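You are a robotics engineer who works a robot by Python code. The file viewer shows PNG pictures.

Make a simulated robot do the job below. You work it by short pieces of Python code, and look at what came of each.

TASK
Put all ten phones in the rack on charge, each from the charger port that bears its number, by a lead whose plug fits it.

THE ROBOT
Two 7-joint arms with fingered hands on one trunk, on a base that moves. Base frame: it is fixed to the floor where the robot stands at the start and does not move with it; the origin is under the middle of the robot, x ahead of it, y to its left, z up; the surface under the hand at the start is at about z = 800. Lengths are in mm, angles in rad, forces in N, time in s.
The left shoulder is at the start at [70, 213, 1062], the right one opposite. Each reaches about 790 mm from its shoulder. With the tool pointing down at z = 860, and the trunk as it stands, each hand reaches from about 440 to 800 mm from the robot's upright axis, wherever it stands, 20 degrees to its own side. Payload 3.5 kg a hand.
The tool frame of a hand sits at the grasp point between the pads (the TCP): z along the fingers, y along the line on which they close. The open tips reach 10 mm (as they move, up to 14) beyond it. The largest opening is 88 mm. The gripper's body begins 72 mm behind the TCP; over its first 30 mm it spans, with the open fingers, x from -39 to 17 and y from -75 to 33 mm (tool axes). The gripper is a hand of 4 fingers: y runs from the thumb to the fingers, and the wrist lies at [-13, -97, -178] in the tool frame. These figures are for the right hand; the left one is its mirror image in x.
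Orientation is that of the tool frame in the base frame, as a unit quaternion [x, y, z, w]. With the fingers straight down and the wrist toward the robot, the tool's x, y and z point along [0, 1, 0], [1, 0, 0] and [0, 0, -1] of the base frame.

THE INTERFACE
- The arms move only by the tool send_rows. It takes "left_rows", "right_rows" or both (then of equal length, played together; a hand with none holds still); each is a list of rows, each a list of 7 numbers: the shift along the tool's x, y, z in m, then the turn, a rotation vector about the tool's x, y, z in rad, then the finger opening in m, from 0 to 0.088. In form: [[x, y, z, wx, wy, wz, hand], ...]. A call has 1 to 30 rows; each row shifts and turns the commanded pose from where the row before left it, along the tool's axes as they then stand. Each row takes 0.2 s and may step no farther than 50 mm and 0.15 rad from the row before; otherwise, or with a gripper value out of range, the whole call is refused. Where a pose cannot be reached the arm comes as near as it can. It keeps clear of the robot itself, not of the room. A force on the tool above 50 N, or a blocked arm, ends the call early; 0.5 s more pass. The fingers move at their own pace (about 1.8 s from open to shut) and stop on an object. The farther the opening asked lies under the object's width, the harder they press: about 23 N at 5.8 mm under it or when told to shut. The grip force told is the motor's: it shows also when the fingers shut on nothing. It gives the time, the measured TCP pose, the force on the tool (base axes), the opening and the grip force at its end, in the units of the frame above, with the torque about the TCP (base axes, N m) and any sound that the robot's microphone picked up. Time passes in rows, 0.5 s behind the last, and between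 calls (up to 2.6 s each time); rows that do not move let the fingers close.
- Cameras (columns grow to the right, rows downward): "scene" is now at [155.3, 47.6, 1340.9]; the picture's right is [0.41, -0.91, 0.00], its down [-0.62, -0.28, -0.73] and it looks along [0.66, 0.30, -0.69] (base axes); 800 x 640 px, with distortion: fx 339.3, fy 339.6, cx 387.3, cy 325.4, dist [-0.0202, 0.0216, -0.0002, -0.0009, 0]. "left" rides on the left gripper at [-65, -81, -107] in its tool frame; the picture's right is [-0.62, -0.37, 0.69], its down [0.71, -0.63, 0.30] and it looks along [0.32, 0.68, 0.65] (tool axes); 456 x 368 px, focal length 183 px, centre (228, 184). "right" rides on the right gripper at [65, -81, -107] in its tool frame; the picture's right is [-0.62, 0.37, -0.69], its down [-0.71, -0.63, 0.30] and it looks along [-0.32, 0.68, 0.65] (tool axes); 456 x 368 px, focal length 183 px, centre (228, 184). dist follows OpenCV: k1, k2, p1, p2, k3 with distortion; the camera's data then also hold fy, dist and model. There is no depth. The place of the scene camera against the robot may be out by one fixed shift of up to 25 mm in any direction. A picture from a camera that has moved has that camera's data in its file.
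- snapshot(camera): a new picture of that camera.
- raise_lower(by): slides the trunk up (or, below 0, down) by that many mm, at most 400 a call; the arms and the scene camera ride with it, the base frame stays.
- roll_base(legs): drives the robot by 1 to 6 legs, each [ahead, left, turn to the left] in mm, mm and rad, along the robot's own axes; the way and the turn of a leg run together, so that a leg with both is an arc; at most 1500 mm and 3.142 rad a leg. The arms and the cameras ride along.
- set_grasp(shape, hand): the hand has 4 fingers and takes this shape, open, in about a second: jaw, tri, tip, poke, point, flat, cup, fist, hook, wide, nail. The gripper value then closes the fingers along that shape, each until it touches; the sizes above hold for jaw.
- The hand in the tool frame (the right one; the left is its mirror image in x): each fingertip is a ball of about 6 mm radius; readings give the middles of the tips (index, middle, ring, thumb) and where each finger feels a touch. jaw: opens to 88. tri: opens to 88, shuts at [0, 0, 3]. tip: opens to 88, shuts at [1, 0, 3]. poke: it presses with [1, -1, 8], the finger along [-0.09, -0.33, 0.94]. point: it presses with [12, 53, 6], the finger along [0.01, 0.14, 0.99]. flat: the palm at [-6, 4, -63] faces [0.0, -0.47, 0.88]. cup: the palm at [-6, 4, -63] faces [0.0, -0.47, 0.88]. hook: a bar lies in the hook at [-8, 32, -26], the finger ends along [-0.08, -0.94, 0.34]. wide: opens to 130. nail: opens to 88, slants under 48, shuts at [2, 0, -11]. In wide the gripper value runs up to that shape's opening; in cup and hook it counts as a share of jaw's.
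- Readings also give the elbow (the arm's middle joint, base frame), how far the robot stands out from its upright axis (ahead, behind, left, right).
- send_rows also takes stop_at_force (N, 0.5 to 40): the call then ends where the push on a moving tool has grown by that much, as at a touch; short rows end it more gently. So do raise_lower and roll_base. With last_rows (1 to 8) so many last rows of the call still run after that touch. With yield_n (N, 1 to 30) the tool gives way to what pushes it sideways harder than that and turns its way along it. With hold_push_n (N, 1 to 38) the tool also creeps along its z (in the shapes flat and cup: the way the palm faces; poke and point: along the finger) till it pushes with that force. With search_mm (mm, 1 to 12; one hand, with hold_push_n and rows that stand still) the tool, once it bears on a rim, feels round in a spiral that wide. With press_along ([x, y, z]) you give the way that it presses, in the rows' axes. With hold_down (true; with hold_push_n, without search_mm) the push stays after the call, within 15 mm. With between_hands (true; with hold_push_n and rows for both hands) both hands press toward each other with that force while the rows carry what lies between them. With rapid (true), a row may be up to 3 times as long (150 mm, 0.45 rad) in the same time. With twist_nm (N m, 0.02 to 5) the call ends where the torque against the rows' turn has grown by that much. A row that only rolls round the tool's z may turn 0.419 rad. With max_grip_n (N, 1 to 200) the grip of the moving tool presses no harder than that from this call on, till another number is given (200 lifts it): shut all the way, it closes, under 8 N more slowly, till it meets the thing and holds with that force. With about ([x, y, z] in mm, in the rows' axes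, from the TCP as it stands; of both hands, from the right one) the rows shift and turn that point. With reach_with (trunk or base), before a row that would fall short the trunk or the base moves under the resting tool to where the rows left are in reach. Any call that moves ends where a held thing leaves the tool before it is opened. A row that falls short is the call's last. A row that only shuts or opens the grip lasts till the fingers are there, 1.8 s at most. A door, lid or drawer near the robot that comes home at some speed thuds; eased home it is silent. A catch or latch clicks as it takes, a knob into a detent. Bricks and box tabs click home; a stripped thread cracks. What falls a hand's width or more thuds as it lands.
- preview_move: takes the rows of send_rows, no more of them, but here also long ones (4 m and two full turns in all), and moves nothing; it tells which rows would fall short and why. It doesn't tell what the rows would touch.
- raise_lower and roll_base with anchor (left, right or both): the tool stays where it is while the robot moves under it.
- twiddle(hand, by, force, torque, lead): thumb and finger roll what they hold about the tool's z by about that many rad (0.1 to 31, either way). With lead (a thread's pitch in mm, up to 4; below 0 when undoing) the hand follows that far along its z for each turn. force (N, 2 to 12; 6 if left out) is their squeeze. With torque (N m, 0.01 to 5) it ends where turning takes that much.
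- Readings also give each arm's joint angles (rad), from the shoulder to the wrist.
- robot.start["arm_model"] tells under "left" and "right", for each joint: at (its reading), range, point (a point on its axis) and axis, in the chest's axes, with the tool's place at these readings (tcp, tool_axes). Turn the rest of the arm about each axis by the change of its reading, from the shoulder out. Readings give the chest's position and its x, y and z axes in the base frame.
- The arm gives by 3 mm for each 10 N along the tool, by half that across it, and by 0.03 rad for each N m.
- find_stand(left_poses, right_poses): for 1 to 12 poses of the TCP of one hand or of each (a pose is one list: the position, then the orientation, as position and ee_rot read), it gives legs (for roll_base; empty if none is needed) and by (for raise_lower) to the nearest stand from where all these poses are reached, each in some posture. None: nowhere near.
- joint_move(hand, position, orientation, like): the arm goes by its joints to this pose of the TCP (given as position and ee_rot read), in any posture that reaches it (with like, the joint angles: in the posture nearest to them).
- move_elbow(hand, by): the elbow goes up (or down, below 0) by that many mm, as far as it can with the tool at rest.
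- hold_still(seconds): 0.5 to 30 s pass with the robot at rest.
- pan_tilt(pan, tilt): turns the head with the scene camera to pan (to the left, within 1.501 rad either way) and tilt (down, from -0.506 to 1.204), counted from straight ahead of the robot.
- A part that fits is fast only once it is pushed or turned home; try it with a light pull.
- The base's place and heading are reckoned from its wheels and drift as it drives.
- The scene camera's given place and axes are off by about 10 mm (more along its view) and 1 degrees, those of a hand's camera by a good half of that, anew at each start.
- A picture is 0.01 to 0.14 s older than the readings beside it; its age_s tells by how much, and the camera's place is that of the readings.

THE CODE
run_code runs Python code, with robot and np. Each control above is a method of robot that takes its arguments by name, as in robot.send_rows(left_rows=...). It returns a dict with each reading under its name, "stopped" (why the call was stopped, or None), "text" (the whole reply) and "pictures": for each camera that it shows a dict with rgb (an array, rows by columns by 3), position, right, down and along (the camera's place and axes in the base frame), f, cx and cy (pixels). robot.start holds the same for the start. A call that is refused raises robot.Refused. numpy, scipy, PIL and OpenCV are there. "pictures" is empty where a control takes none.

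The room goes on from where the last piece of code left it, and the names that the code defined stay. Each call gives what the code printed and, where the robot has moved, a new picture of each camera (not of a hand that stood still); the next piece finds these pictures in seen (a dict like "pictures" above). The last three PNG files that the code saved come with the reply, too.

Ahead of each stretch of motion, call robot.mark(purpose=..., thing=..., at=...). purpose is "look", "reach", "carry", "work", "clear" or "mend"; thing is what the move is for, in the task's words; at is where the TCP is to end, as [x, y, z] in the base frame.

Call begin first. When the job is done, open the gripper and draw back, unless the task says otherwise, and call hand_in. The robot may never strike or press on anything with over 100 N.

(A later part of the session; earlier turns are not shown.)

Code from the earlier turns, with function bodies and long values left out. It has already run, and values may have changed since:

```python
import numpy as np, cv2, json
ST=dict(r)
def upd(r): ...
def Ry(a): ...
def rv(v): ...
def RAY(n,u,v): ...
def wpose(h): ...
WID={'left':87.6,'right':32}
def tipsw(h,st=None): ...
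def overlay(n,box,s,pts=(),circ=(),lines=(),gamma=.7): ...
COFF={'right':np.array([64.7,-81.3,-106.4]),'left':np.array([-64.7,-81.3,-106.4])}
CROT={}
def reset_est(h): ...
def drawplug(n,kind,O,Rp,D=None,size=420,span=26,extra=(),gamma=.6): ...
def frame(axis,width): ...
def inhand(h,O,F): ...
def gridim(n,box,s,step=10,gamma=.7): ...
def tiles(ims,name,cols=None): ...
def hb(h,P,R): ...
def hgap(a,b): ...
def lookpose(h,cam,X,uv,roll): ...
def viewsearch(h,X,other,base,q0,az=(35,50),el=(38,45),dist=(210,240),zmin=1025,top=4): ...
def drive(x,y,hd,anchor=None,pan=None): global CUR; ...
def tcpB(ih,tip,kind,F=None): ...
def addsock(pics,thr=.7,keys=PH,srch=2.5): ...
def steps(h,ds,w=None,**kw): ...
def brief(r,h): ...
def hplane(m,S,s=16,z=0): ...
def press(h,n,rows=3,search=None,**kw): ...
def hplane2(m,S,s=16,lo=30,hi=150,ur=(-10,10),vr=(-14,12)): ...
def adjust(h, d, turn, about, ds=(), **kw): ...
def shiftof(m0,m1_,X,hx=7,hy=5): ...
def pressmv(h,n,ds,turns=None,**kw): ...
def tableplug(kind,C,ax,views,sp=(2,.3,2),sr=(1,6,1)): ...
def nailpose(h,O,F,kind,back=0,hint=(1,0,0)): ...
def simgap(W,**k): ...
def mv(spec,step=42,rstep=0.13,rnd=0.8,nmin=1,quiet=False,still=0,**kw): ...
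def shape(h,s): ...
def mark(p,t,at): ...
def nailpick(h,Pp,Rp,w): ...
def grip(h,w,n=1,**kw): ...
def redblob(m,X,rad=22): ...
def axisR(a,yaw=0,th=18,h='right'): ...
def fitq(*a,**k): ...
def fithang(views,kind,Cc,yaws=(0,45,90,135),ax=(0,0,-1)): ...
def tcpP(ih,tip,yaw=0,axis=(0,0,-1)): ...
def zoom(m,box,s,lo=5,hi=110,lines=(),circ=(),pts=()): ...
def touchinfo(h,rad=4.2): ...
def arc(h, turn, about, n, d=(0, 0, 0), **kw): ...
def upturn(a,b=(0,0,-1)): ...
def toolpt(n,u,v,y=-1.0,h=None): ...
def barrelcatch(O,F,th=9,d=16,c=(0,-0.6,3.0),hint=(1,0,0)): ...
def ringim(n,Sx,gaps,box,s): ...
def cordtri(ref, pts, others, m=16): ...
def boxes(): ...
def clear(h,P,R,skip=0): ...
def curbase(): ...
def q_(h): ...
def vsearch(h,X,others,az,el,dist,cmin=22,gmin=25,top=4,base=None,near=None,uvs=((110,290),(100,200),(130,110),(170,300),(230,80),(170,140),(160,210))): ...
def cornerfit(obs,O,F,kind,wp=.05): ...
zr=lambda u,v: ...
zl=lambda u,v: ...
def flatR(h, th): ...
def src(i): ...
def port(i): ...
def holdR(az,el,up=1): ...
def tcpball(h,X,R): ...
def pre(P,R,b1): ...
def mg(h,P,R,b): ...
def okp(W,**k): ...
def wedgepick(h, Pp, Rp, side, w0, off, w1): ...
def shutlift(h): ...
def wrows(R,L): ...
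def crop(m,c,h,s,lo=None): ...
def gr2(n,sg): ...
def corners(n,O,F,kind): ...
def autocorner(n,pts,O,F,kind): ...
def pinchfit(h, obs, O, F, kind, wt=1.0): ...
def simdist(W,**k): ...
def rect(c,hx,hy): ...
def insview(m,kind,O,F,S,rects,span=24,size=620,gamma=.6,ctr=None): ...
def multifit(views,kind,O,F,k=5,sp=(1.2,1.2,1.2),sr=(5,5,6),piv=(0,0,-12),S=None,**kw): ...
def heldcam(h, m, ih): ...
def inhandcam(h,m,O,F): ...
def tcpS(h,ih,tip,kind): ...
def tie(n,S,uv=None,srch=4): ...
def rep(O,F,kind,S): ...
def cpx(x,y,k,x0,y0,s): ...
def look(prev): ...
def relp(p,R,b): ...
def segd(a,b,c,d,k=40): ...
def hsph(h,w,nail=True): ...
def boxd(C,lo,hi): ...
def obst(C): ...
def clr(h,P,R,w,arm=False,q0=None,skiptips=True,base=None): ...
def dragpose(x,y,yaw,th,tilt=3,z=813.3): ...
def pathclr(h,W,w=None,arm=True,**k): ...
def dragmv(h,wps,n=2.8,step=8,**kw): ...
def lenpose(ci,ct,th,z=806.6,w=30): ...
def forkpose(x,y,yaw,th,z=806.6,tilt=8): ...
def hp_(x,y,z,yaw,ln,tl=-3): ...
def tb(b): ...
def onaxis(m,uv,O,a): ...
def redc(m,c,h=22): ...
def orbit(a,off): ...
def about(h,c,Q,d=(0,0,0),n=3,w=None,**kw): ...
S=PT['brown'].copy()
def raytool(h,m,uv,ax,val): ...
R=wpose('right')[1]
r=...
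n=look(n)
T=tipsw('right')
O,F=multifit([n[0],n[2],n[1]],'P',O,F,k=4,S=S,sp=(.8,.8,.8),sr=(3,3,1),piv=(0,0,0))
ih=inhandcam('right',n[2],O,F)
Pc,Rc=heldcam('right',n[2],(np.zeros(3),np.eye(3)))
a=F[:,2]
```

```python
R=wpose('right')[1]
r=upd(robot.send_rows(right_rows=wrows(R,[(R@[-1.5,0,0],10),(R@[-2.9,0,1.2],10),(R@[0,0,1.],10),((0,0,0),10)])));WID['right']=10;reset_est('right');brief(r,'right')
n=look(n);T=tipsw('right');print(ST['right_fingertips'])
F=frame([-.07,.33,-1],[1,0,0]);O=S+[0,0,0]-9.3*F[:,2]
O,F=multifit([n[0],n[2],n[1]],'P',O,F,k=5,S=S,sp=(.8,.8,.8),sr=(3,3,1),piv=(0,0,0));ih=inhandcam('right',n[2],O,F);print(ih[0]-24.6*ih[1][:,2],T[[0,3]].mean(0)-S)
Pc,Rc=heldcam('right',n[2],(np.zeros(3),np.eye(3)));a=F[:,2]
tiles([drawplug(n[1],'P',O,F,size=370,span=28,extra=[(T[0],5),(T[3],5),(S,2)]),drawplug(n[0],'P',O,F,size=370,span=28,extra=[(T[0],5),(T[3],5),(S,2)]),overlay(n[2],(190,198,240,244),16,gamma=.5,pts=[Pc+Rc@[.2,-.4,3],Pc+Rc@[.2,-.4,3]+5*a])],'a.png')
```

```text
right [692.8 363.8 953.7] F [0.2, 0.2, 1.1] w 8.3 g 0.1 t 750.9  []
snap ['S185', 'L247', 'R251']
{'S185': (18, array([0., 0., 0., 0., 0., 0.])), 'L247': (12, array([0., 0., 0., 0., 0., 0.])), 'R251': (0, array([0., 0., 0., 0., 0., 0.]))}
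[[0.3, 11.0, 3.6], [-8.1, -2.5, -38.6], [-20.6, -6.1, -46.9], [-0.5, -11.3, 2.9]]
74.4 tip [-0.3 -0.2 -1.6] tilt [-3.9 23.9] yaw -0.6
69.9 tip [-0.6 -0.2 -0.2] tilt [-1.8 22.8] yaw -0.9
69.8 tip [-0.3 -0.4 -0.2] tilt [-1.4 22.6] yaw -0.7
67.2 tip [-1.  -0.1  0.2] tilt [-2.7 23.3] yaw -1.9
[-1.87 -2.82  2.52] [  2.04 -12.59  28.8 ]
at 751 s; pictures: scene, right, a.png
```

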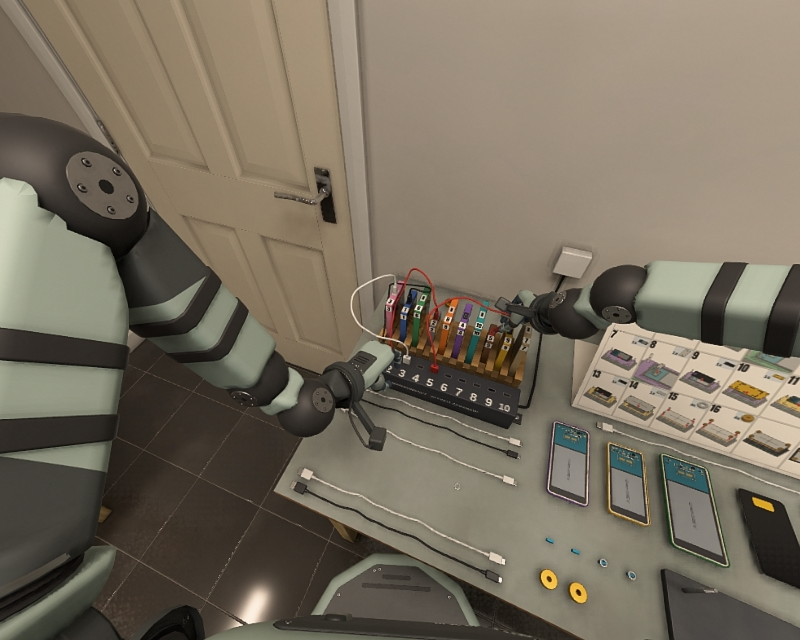

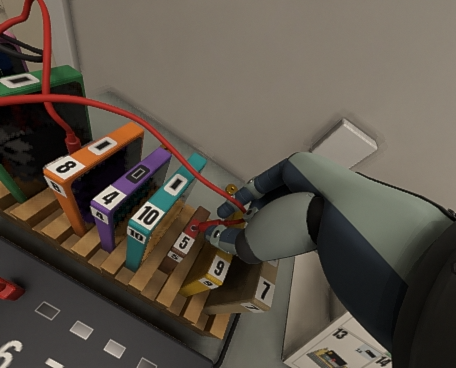

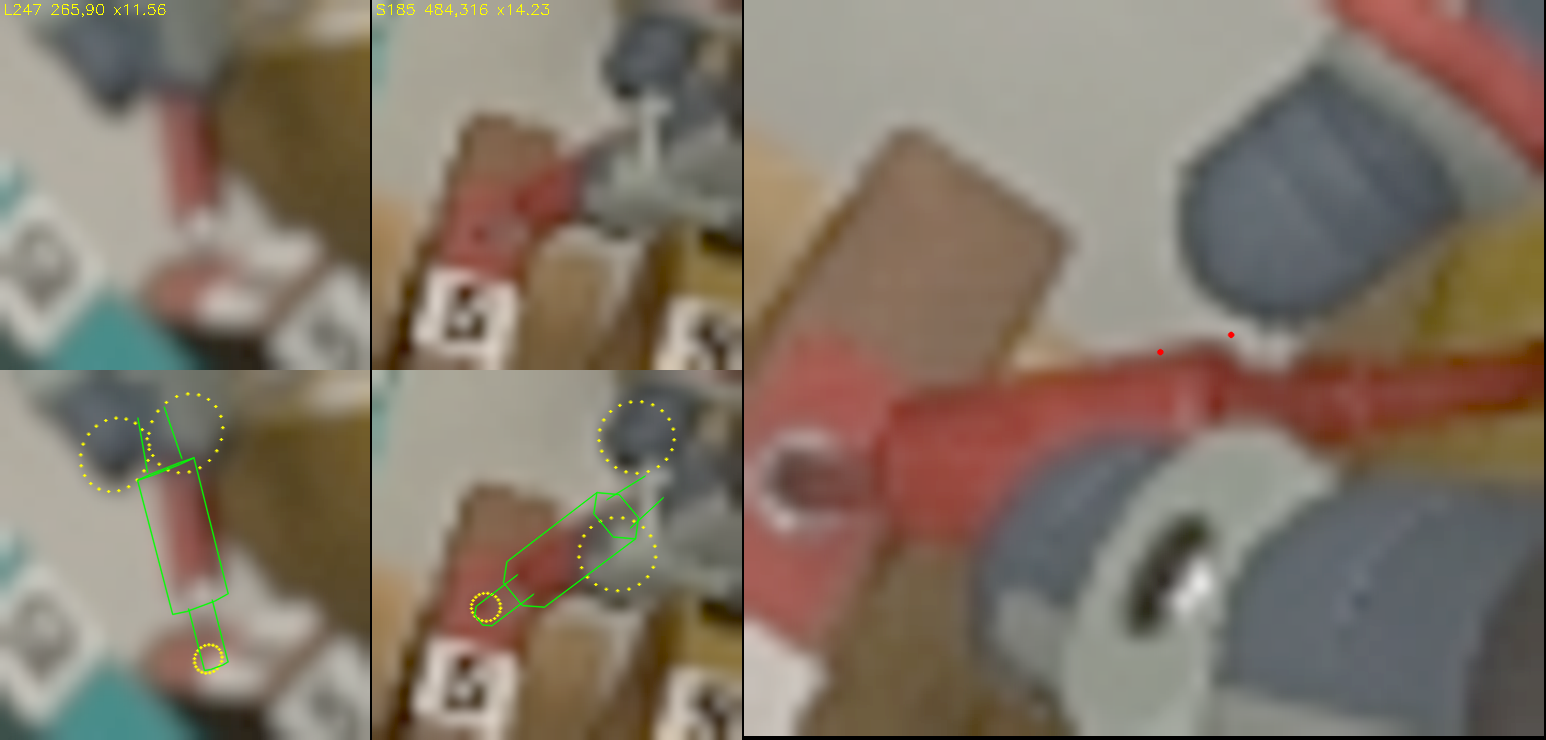

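```python
print(raytool('right',0,(220.4,223.3),2,5.5).round(1))
P,R=wpose('right');cm=P+R@np.array([-3,-2.5,-38.])
r=about('right',cm,rv(R[:,1]*np.radians(-4.2)),R@[0,-1.8,-2.],n=3,w=10)
n=look(n);T=tipsw('right');print(ST['right_fingertips'],wpose('right')[1][:,2])
O,F=multifit([n[0],n[2],n[1]],'P',O,F,k=5,S=S,sp=(.8,.8,.8),sr=(3,3,1),piv=(0,0,0));ih=inhandcam('right',n[2],O,F);print(ih[0]-24.6*ih[1][:,2],T[[0,3]].mean(0)-S)
Pc,Rc=heldcam('right',n[2],(np.zeros(3),np.eye(3)));a=F[:,2]
tiles([drawplug(n[1],'P',O,F,size=370,span=28,extra=[(T[0],5),(T[3],5),(S,2)]),drawplug(n[0],'P',O,F,size=370,span=28,extra=[(T[0],5),(T[3],5),(S,2)]),overlay(n[2],(190,198,240,244),16,gamma=.5,pts=[Pc+Rc@[.2,-.4,3],Pc+Rc@[.2,-.4,3]+5*a])],'a.png')
```

```text
[-3.2 -1.7  5.5]
right [691.4 361.1 955.2] F [0.6, 0.2, 0.8] w 8.3 g 0.1 t 752.1  []
   err [-0.2  0.4 -0.3] [ 0.4  0.1 -0.1] q [2.0, 0.7, 0.8, 1.8, 0.7, 0.4, -0.1]
snap ['S186', 'L248', 'R252']
{'S186': (19, array([0., 0., 0., 0., 0., 0.])), 'L248': (12, array([0., 0., 0., 0., 0., 0.])), 'R252': (0, array([0., 0., 0., 0., 0., 0.]))}
[[0.3, 11.0, 3.6], [-6.5, -3.1, -39.7], [-20.6, -6.1, -46.9], [-0.5, -11.3, 2.9]] [-0.01  0.29 -0.96]
102.4 tip [-0.3 -0.2 -0.7] tilt [-4.8 27.9] yaw -1.9
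101.1 tip [-0.2 -0.1 -1.1] tilt [-5.4 28.4] yaw -0.9
100.4 tip [-0.2 -0.4 -0.8] tilt [-3.2 26.3] yaw -1.7
99.9 tip [-1.3 -0.1 -1.7] tilt [-3.1 23. ] yaw -1.7
[-1.36 -0.94  4.02] [  0.68 -15.93  29.67]
at 752 s; pictures: scene, right, a.png
```

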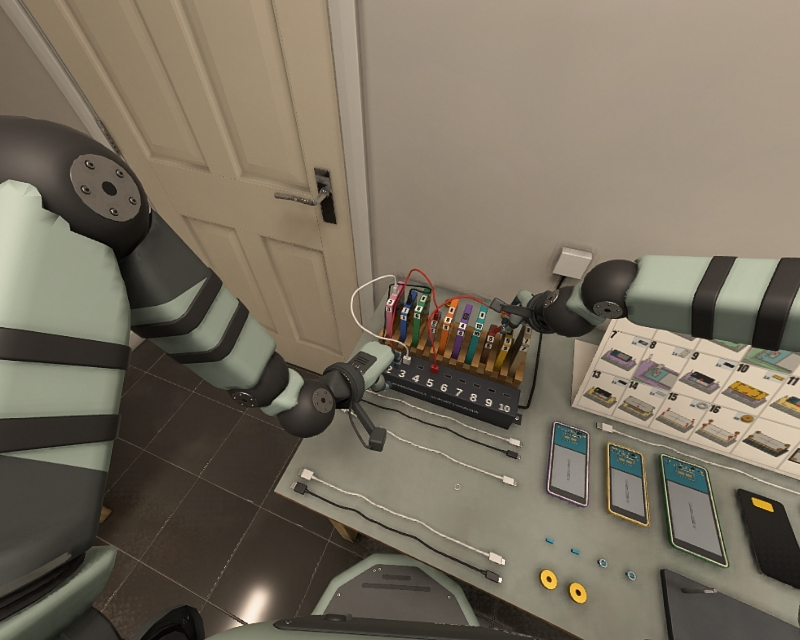

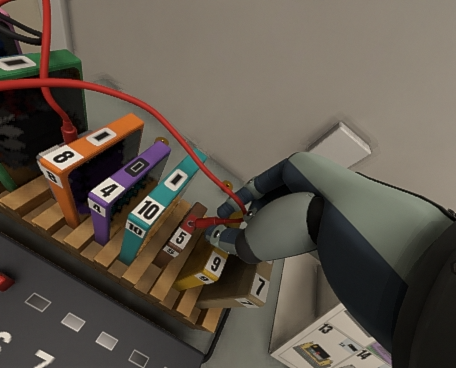

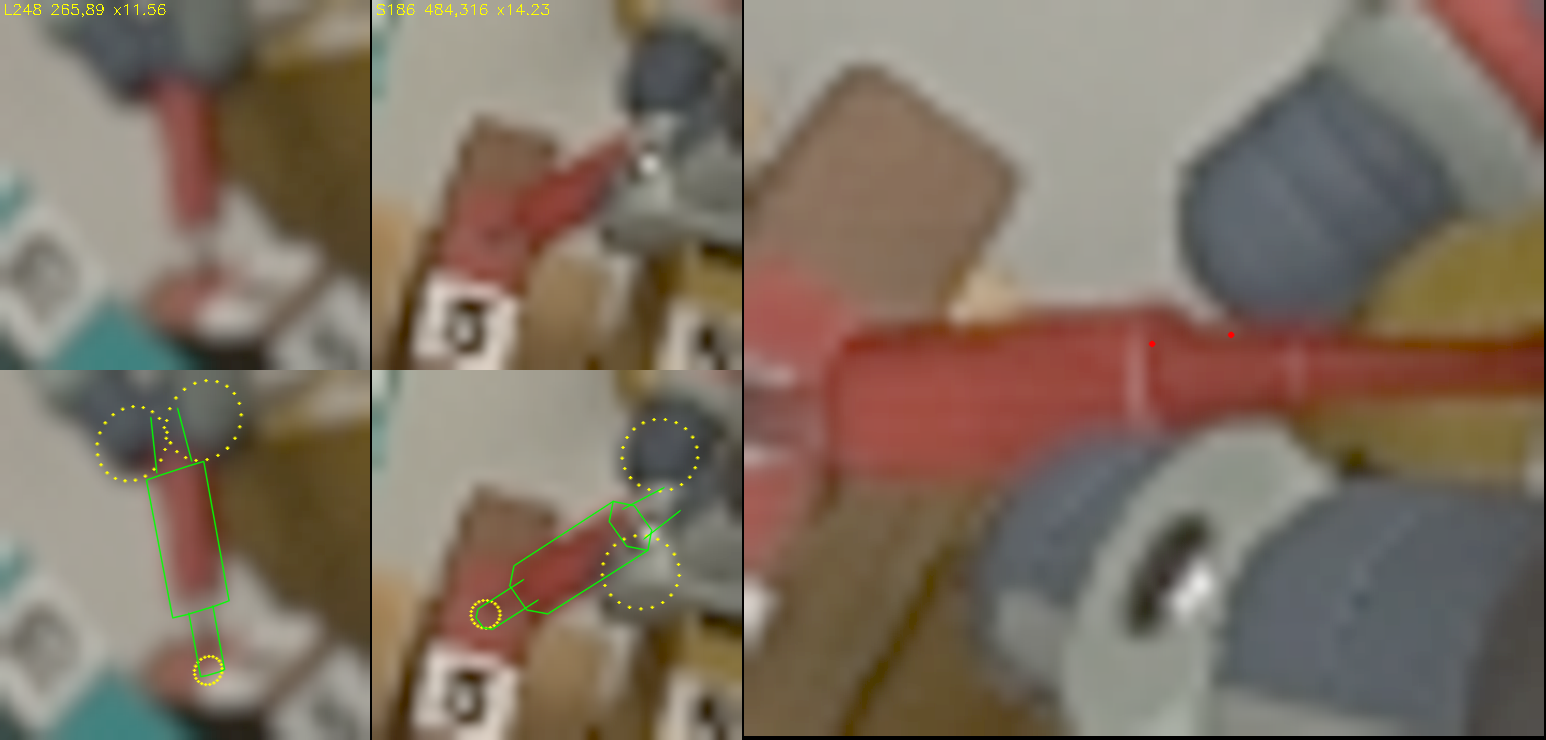

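```python
R=wpose('right')[1]
r=upd(robot.send_rows(right_rows=wrows(R,[(R@[-2.,-.3,0],0),((0,0,0),0)]),max_grip_n=8));WID['right']=0;reset_est('right');brief(r,'right')
n=look(n);T=tipsw('right');print(ST['right_fingertips'])
O,F=multifit([n[0],n[2],n[1]],'P',O,F,k=5,S=S,sp=(.8,.8,.8),sr=(3,3,1),piv=(0,0,0));ih=inhandcam('right',n[2],O,F);print(ih[0]-24.6*ih[1][:,2],T[[0,3]].mean(0)-S)
Pc,Rc=heldcam('right',n[2],(np.zeros(3),np.eye(3)));a=F[:,2]
tiles([drawplug(n[1],'P',O,F,size=370,span=28,extra=[(T[0],5),(T[3],5),(S,2)]),drawplug(n[0],'P',O,F,size=370,span=28,extra=[(T[0],5),(T[3],5),(S,2)]),overlay(n[2],(186,198,240,244),15,gamma=.5,pts=[Pc+Rc@[.2,-.4,3],Pc+Rc@[.2,-.4,3]+5*a])],'a.png')
```

```text
right [691.5 359.9 955.1] F [0.9, -0.7, 0.5] w 0.2 g 8.1 t 753.0  ['right_touch: [[-1.1, 3.9, 5.1], -, -, [-2.1, -0.8, 5.3]]']
snap ['S187', 'L249', 'R253']
{'S187': (19, array([0., 0., 0., 0., 0., 0.])), 'L249': (12, array([0., 0., 0., 0., 0., 0.])), 'R253': (0, array([0., 0., 0., 0., 0., 0.]))}
[[1.2, 6.8, 4.3], [-8.0, -4.3, -40.2], [-20.6, -6.1, -46.9], [0.2, -6.5, 3.5]]
78.4 tip [-0.4  0.9 -2.2] tilt [-0.  32.8] yaw -4.2
73.0 tip [-0.3 -0.6  0.3] tilt [ 0.1 33.2] yaw -4.8
68.7 tip [ 0.1 -0.7 -0.4] tilt [ 0.5 32.4] yaw -4.5
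68.1 tip [ 0.  -0.4 -0.2] tilt [-0.9 34.1] yaw -3.9
[-3.   -3.59  6.64] [  0.68 -16.01  29.04]
at 754 s; pictures: scene, right, a.png
```

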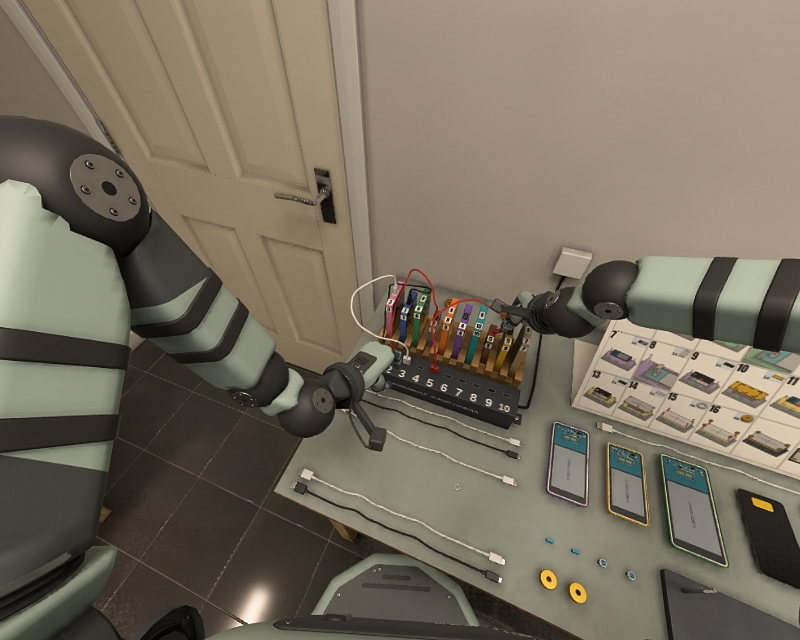

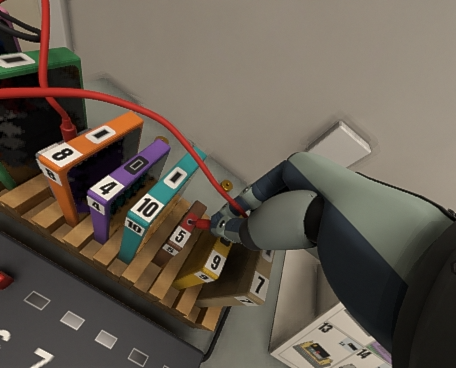

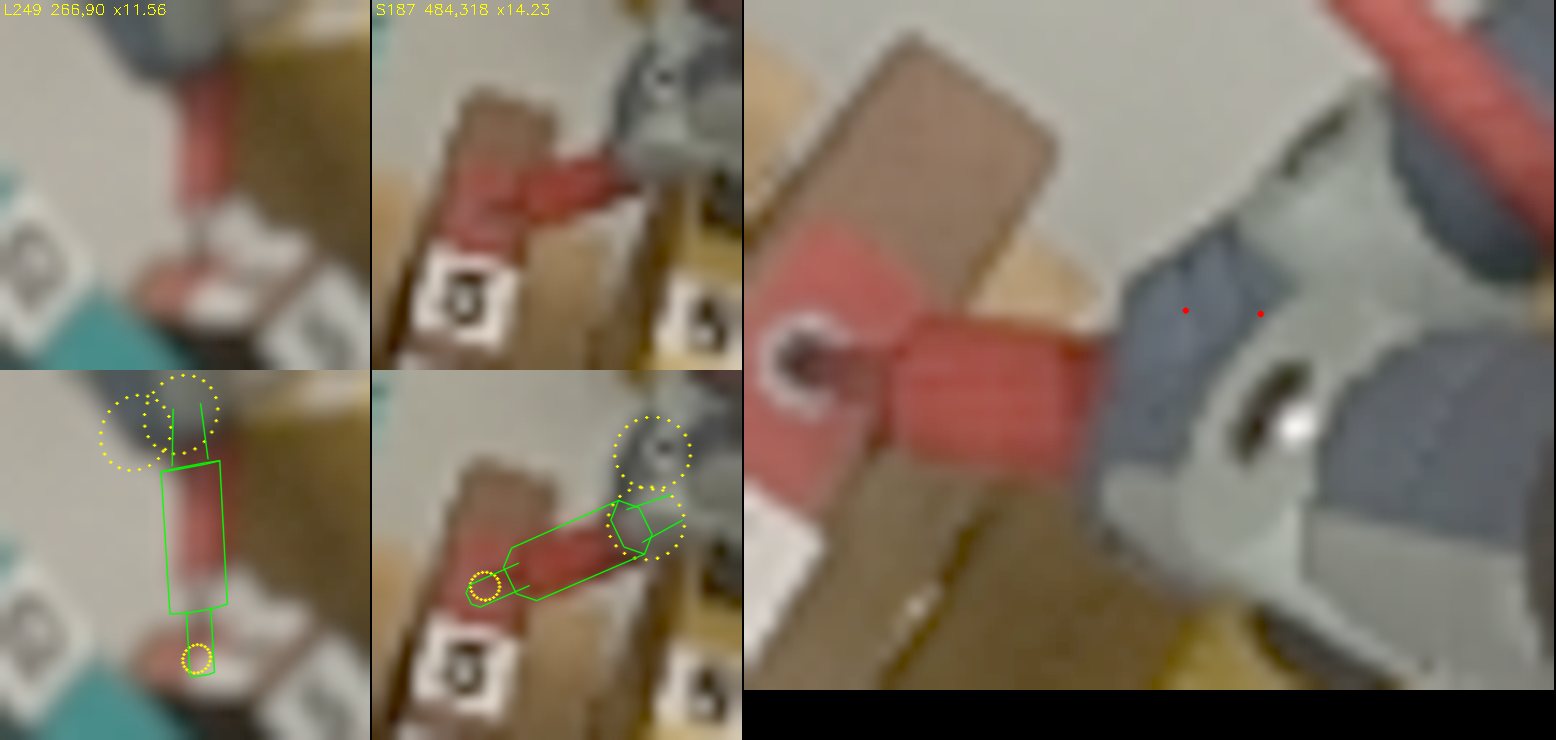

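```python
r=steps('right',[[-.1,4.5,1.6],[-.1,5,1.1],[-.1,5,.5],[0,3,0],[0,0,0]])
n=look(n);T=tipsw('right');print(ST['right_fingertips'])
F=frame([0,.08,-1],[1,0,0]);O=S+[0,0,-.5]-9.3*F[:,2]
O,F=multifit([n[0],n[2],n[1]],'P',O,F,k=6,S=S,sp=(.8,.8,.8),sr=(4,7,1),piv=(0,0,9));ih=inhandcam('right',n[2],O,F);print(ih[0]-24.6*ih[1][:,2],T[[0,3]].mean(0)-S)
Pc,Rc=heldcam('right',n[2],(np.zeros(3),np.eye(3)));a=F[:,2]
tiles([drawplug(n[1],'P',O,F,size=370,span=28,extra=[(T[0],5),(T[3],5),(S,2)]),drawplug(n[0],'P',O,F,size=370,span=28,extra=[(T[0],5),(T[3],5),(S,2)]),overlay(n[2],(186,198,240,244),15,gamma=.5,pts=[Pc+Rc@[.2,-.4,3],Pc+Rc@[.2,-.4,3]+5*a])],'a.png')
```

```text
right [690.8 376.2 958.6] F [0.9, 0.5, 0.6] w 0.2 g 4.1 t 755.6  []
   moved [-0.75 16.08  3.44]
snap ['S188', 'L250', 'R254']
{'S188': (18, array([0., 0., 0., 0., 0., 0.])), 'L250': (12, array([0., 0., 0., 0., 0., 0.])), 'R254': (0, array([0., 0., 0., 0., 0., 0.]))}
[[3.0, -2.8, 0.9], [-8.4, -2.4, -46.2], [-21.3, -4.0, -53.2], [-5.3, 1.1, 1.4]]
48.0 tip [-0.2 -0.2 -0.6] tilt [1.5 5. ] yaw -1.4
46.7 tip [-0.5 -0.1 -0.1] tilt [1.1 5.3] yaw -1.9
46.4 tip [-0.2 -0.2 -0.2] tilt [2.3 5.3] yaw -1.2
40.7 tip [-0.4  0.1 -0. ] tilt [-9.4  4.4] yaw -1.0
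[-3.   -3.68  2.4 ] [-0.81 -1.97 34.63]
at 756 s; pictures: scene, right, a.png
```

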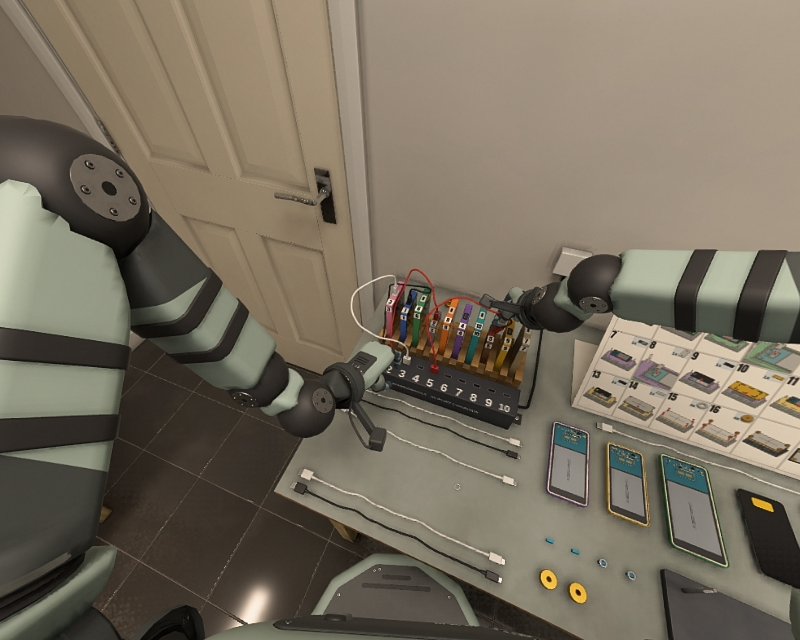

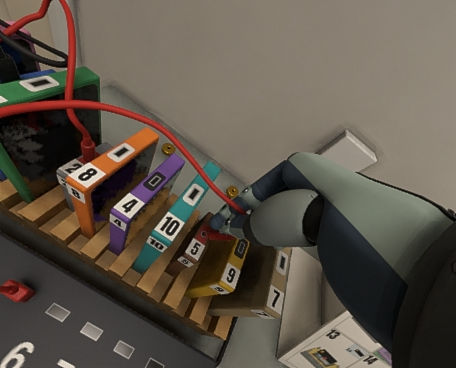

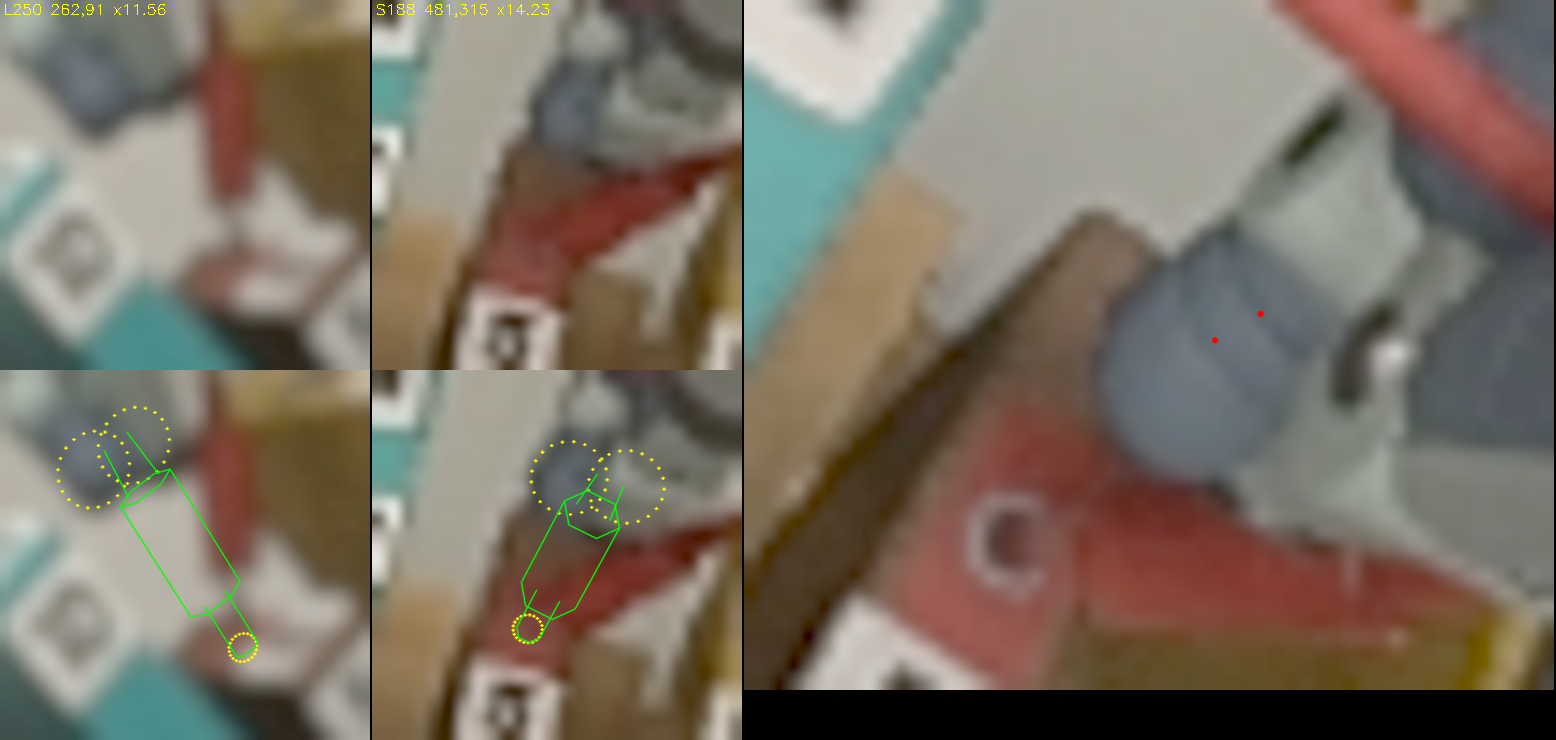

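```python
n=look(n);T=tipsw('right')
F=frame([-.05,.55,-1],[1,0,0]);O=S+[0,0,-.5]-9.3*F[:,2]
O,F=multifit([n[0],n[2],n[1]],'P',O,F,k=6,S=S,sp=(.8,.8,.8),sr=(4,5,1),piv=(0,0,9));print(O-S)
tiles([drawplug(n[1],'P',O,F,size=370,span=28),drawplug(n[0],'P',O,F,size=370,span=28),gridim(n[1],(225,55,305,125),10,10,gamma=.7)],'a.png')
```

```text
snap ['S189', 'L251', 'R255']
{'S189': (19, array([0., 0., 0., 0., 0., 0.])), 'L251': (12, array([0., 0., 0., 0., 0., 0.])), 'R255': (0, array([0., 0., 0., 0., 0., 0.]))}
94.1 tip [-0.3 -0.1  0.2] tilt [ 1.5 29.1] yaw -0.8
93.3 tip [-0.3 -0.   0. ] tilt [ 0.6 29.5] yaw -1.7
93.2 tip [-1.   0.1  0.9] tilt [-0.1 29.8] yaw -1.4
92.0 tip [-0.6  0.1  0.2] tilt [-0.2 29.9] yaw -1.7
[-0.58 -4.82  8.19]
at 756 s; pictures: a.png
```

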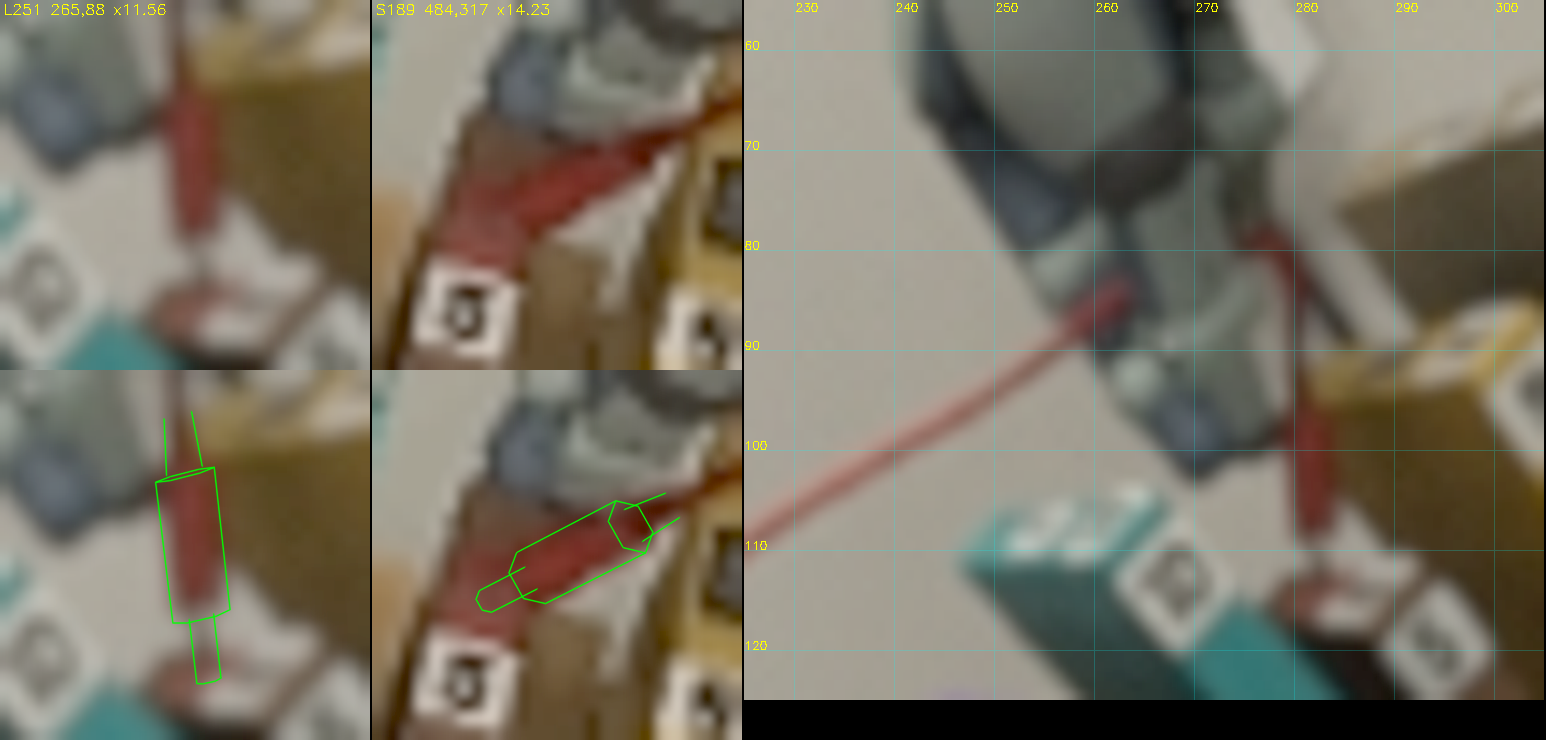

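```python
print('bend',[(lambda o,d:(o+d*(692-o[0])/d[0]-S).round())(*RAY(n[1],u,v)) for u,v in((280.5,88),(277.5,79),(262,84))])
F=frame([.01,.565,-1],[1,0,0]);O=S+[-.4,0,0.1]-9.3*F[:,2];Gp=O-13.3*F[:,2]
Pc,Rc=heldcam('right',n[2],(np.zeros(3),np.eye(3)));d=Gp-(Pc+Rc@[1.3,-.6,3]);print(d)
R=wpose('right')[1]
r=upd(robot.send_rows(right_rows=wrows(R,[((0,0,0),10),((0,-1,0),16),(d*.35+[0,-1,0],16),(d*.35+[0,1,0],16),(d*.22+[0,1,0],15),((0,0,0),15),((0,0,0),15)])));WID['right']=15;reset_est('right');brief(r,'right')
def pview(F0,O0,sr=(3,3,1),dd=13.3):
    global n,O,F,ih,T,Pc,Rc
    n=look(n);T=tipsw('right');print(ST['right_fingertips'])
    O,F=multifit([n[0],n[2],n[1]],'P',O0,F0,k=5,S=S,sp=(.8,.8,.8),sr=sr,piv=(0,0,5));ih=inhandcam('right',n[2],O,F);print('grip pt in hand',(ih[0]-dd*ih[1][:,2]).round(1),'tips-S',(T[[0,3]].mean(0)-S).round(1))
    Pc,Rc=heldcam('right',n[2],(np.zeros(3),np.eye(3)));a=F[:,2];c=Pc+Rc@[1,-.6,3]
    tiles([drawplug(n[1],'P',O,F,size=370,span=28,extra=[(T[0],5),(T[3],5),(S,2)]),drawplug(n[0],'P',O,F,size=370,span=28,extra=[(T[0],5),(T[3],5),(S,2)]),overlay(n[2],(190,198,240,244),16,gamma=.5,pts=[c,c-(19.6-dd)*a,c+dd*a],circ=[(S,2)])],'a.png')
pview(F,O)
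```

```text
bend [array([  1., -24.,  36.]), array([  1., -28.,  49.]), array([ 1., -5., 62.])]
[ -2.54 -12.3  -14.06]
right [689.  364.3 945.3] F [0.3, -0.6, 1.5] w 14.4 g 0.0 t 757.8  ['right_mean force: [0.56, 0.81, 2.12]', 'right_touch: [[-2.5, 9.4, 3.3], -, -, -]']
snap ['S190', 'L252', 'R256']
{'S190': (19, array([0., 0., 0., 0., 0., 0.])), 'L252': (12, array([0., 0., 0., 0., 0., 0.])), 'R256': (0, array([0., 0., 0., 0., 0., 0.]))}
[[0.2, 13.9, 3.3], [-6.4, -3.8, -40.4], [-21.2, -5.2, -46.5], [0.7, -13.0, 3.5]]
59.5 tip [ 0.4 -0.4 -0.2] tilt [ 1.3 32.3] yaw -3.0
58.2 tip [-0.4  0.   0.9] tilt [ 1.6 33. ] yaw -1.4
57.9 tip [ 0.8 -0.4 -0.6] tilt [ 2.7 31.6] yaw -2.1
57.7 tip [ 0.1 -0.3  0.3] tilt [ 2.4 31.5] yaw -2.6
grip pt in hand [-1.1 -0.5  4.3] tips-S [ -1.7 -12.1  19.5]
at 758 s; pictures: scene, right, a.png
```

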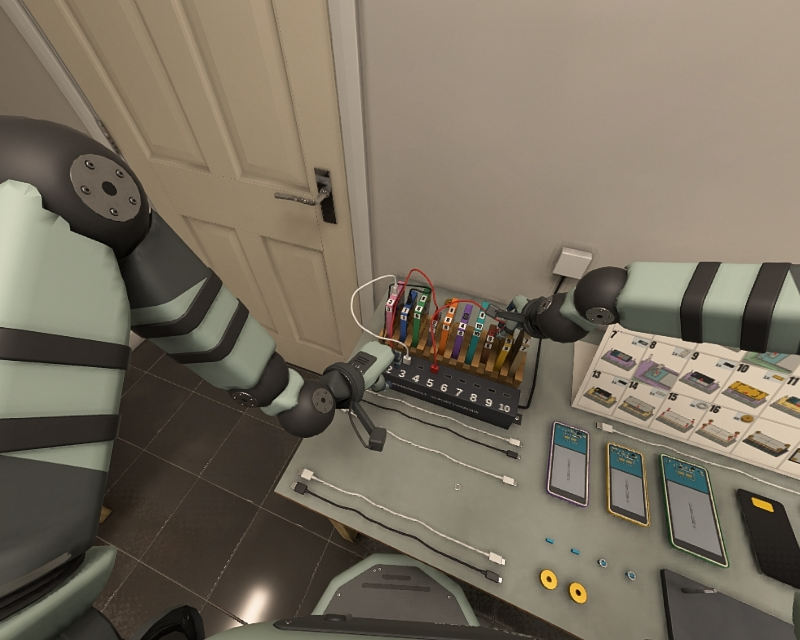

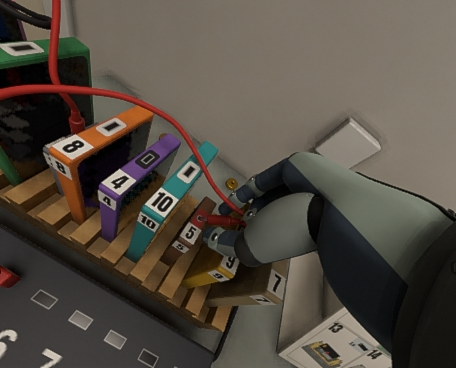

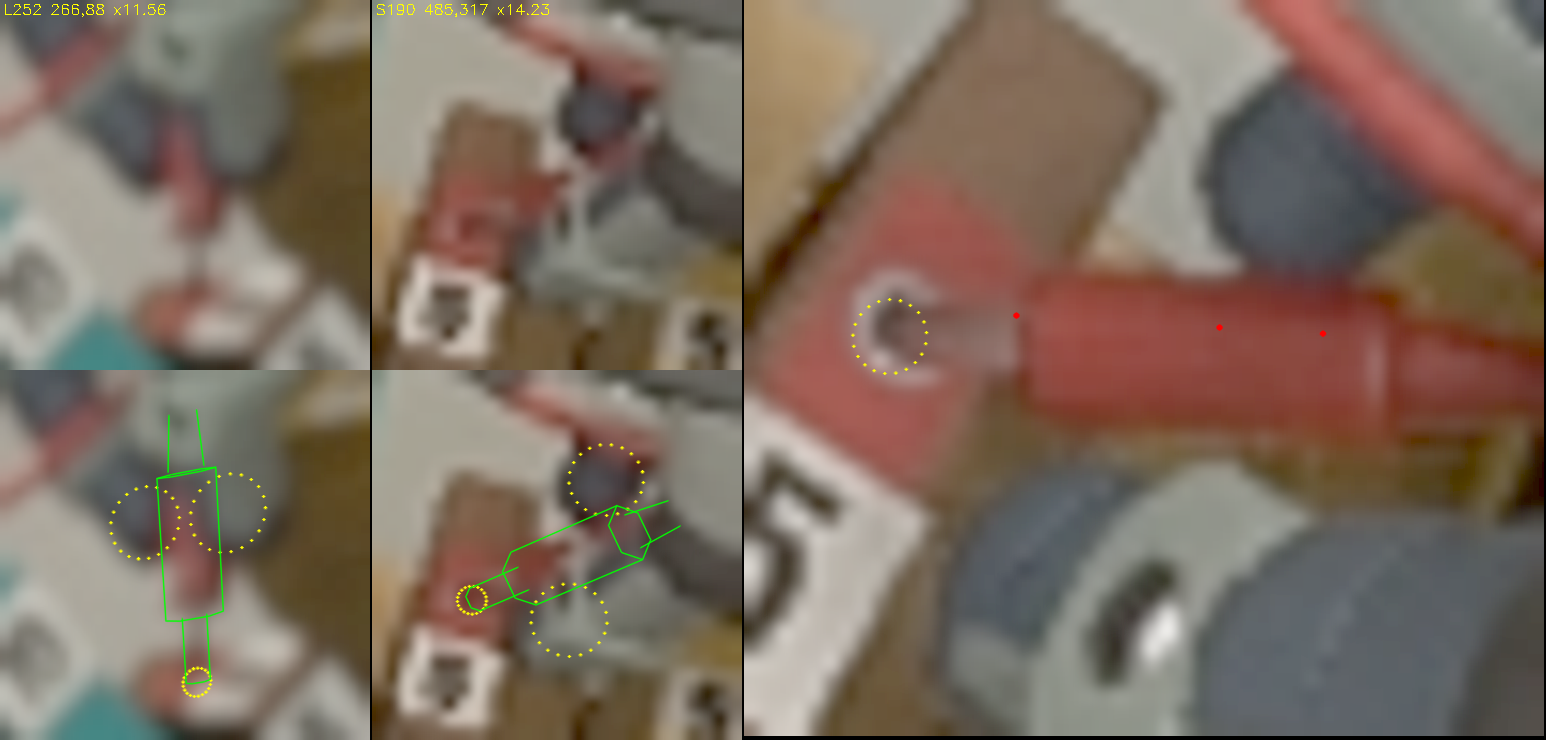

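```python
tie(n[2],S,(190+(897-744)/16,198+328/16))
res=[]
for tx,ty in((0,33),(-10,38),(-18,44),(-6,42)):
    F0=frame([np.tan(np.radians(tx)),np.tan(np.radians(ty)),-1],[1,0,0]);O_,F_,s=fitq([n[0],n[2],n[1]],'P',S-9.3*F0[:,2],F0,sp=(.6,.6,.6),sr=(3,3,1),piv=(0,0,9));res.append((s,O_,F_));print(tx,ty,round(s,1),(O_+9.3*F_[:,2]-S).round(1),np.degrees(np.arctan2(F_[:2,2],-F_[2,2])).round(1))
s,O,F=max(res,key=lambda r:r[0]);ih=inhandcam('right',n[2],O,F);print(ih[0]-13.3*ih[1][:,2],ih[1][:,2])
for s_ in(9.3,28.9): print(s_,[(lambda o,d:(o+d*t-S).round(1))(*RAY(n[2],*uv)) for uv in([(208.4,219.4)] if s_<10 else [(230.3,220.6)]) for t in [min(np.arange(100,200,.1),key=lambda t:abs(np.linalg.norm(RAY(n[2],*uv)[0]+RAY(n[2],*uv)[1]*t-S)-s_)+1e-4*t)]])
tiles([drawplug(m,'P',O,F,size=480,span=28,extra=[(T[0],5),(T[3],5),(S,2)]) for m in n],'a.png')
```

```text
R256 tied [-0.5  0.1 -0.3] q 0.00 [199.6 218.5]
0 33 60.6 [-0.1 -0.1 -0.2] [ 1.7 35.4]
-10 38 69.5 [-0.1 -0.2 -0.1] [-7.7 41.9]
-18 44 68.9 [-0.3  0.2 -0.1] [-13.   45.4]
-6 42 68.7 [-0.1 -0.1  0. ] [-6.8 42.3]
[-3.64  2.16  5.09] [ 0.42 -0.08  0.91]
9.3 [array([ 5.4, -7.4, -1.5])]
28.9 [array([ 14.5, -24.6,   4.5])]
at 758 s; pictures: a.png
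```

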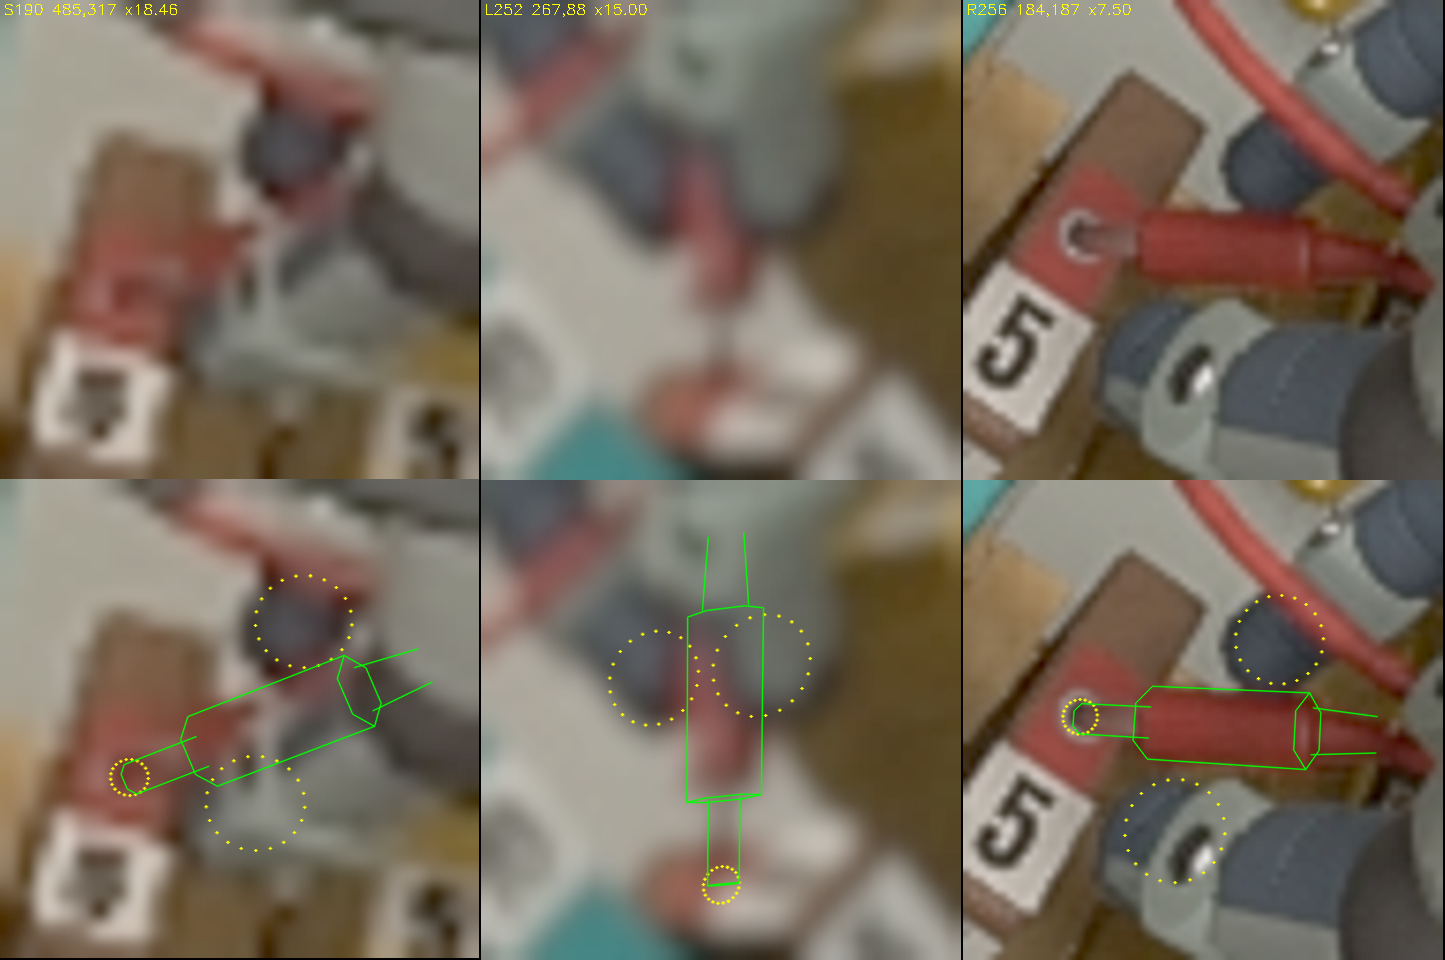

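```python
s,O,F=res[2];Gp=O-12.5*F[:,2];Pc,Rc=heldcam('right',n[2],(np.zeros(3),np.eye(3)));d=Gp-(Pc+Rc@[1.2,-.6,3]);print(Gp-S,d)
r=steps('right',[[d[0]*.7,0,.5],d*[.1,.45,.45],d*[0,.4,.4],[0,0,0],[0,0,0]],w=15)
pview(F,O,dd=12.5)
```

```text
[  3.15 -15.16  15.  ] [ 3.89 -3.93 -5.1 ]
right [690.6 361.9 942.6] F [0.6, 1.2, 2.0] w 14.3 g 0.1 t 758.9  ['right_mean force: [0.3, 0.62, 1.91]']
   moved [ 1.77 -2.47 -2.66]
snap ['S191', 'L253', 'R257']
{'S191': (19, array([0., 0., 0., 0., 0., 0.])), 'L253': (12, array([0., 0., 0., 0., 0., 0.])), 'R257': (0, array([0., 0., 0., 0., 0., 0.]))}
[[0.2, 13.9, 3.3], [-7.5, -3.2, -40.2], [-21.2, -5.2, -46.5], [-0.4, -14.1, 2.9]]
78.0 tip [-0.4  0.4 -0.8] tilt [-7.9 40.5] yaw 4.0
77.9 tip [-0.8  0.6 -0.1] tilt [-7.7 40.5] yaw 3.9
77.0 tip [-0.6  0.6 -0.4] tilt [-6.6 40.5] yaw 4.1
76.7 tip [-1.   0.5 -0. ] tilt [-9.5 40.7] yaw 2.0
grip pt in hand [-1.7  0.3  5.4] tips-S [  0.1 -14.5  17.1]
at 759 s; pictures: scene, right, a.png
```

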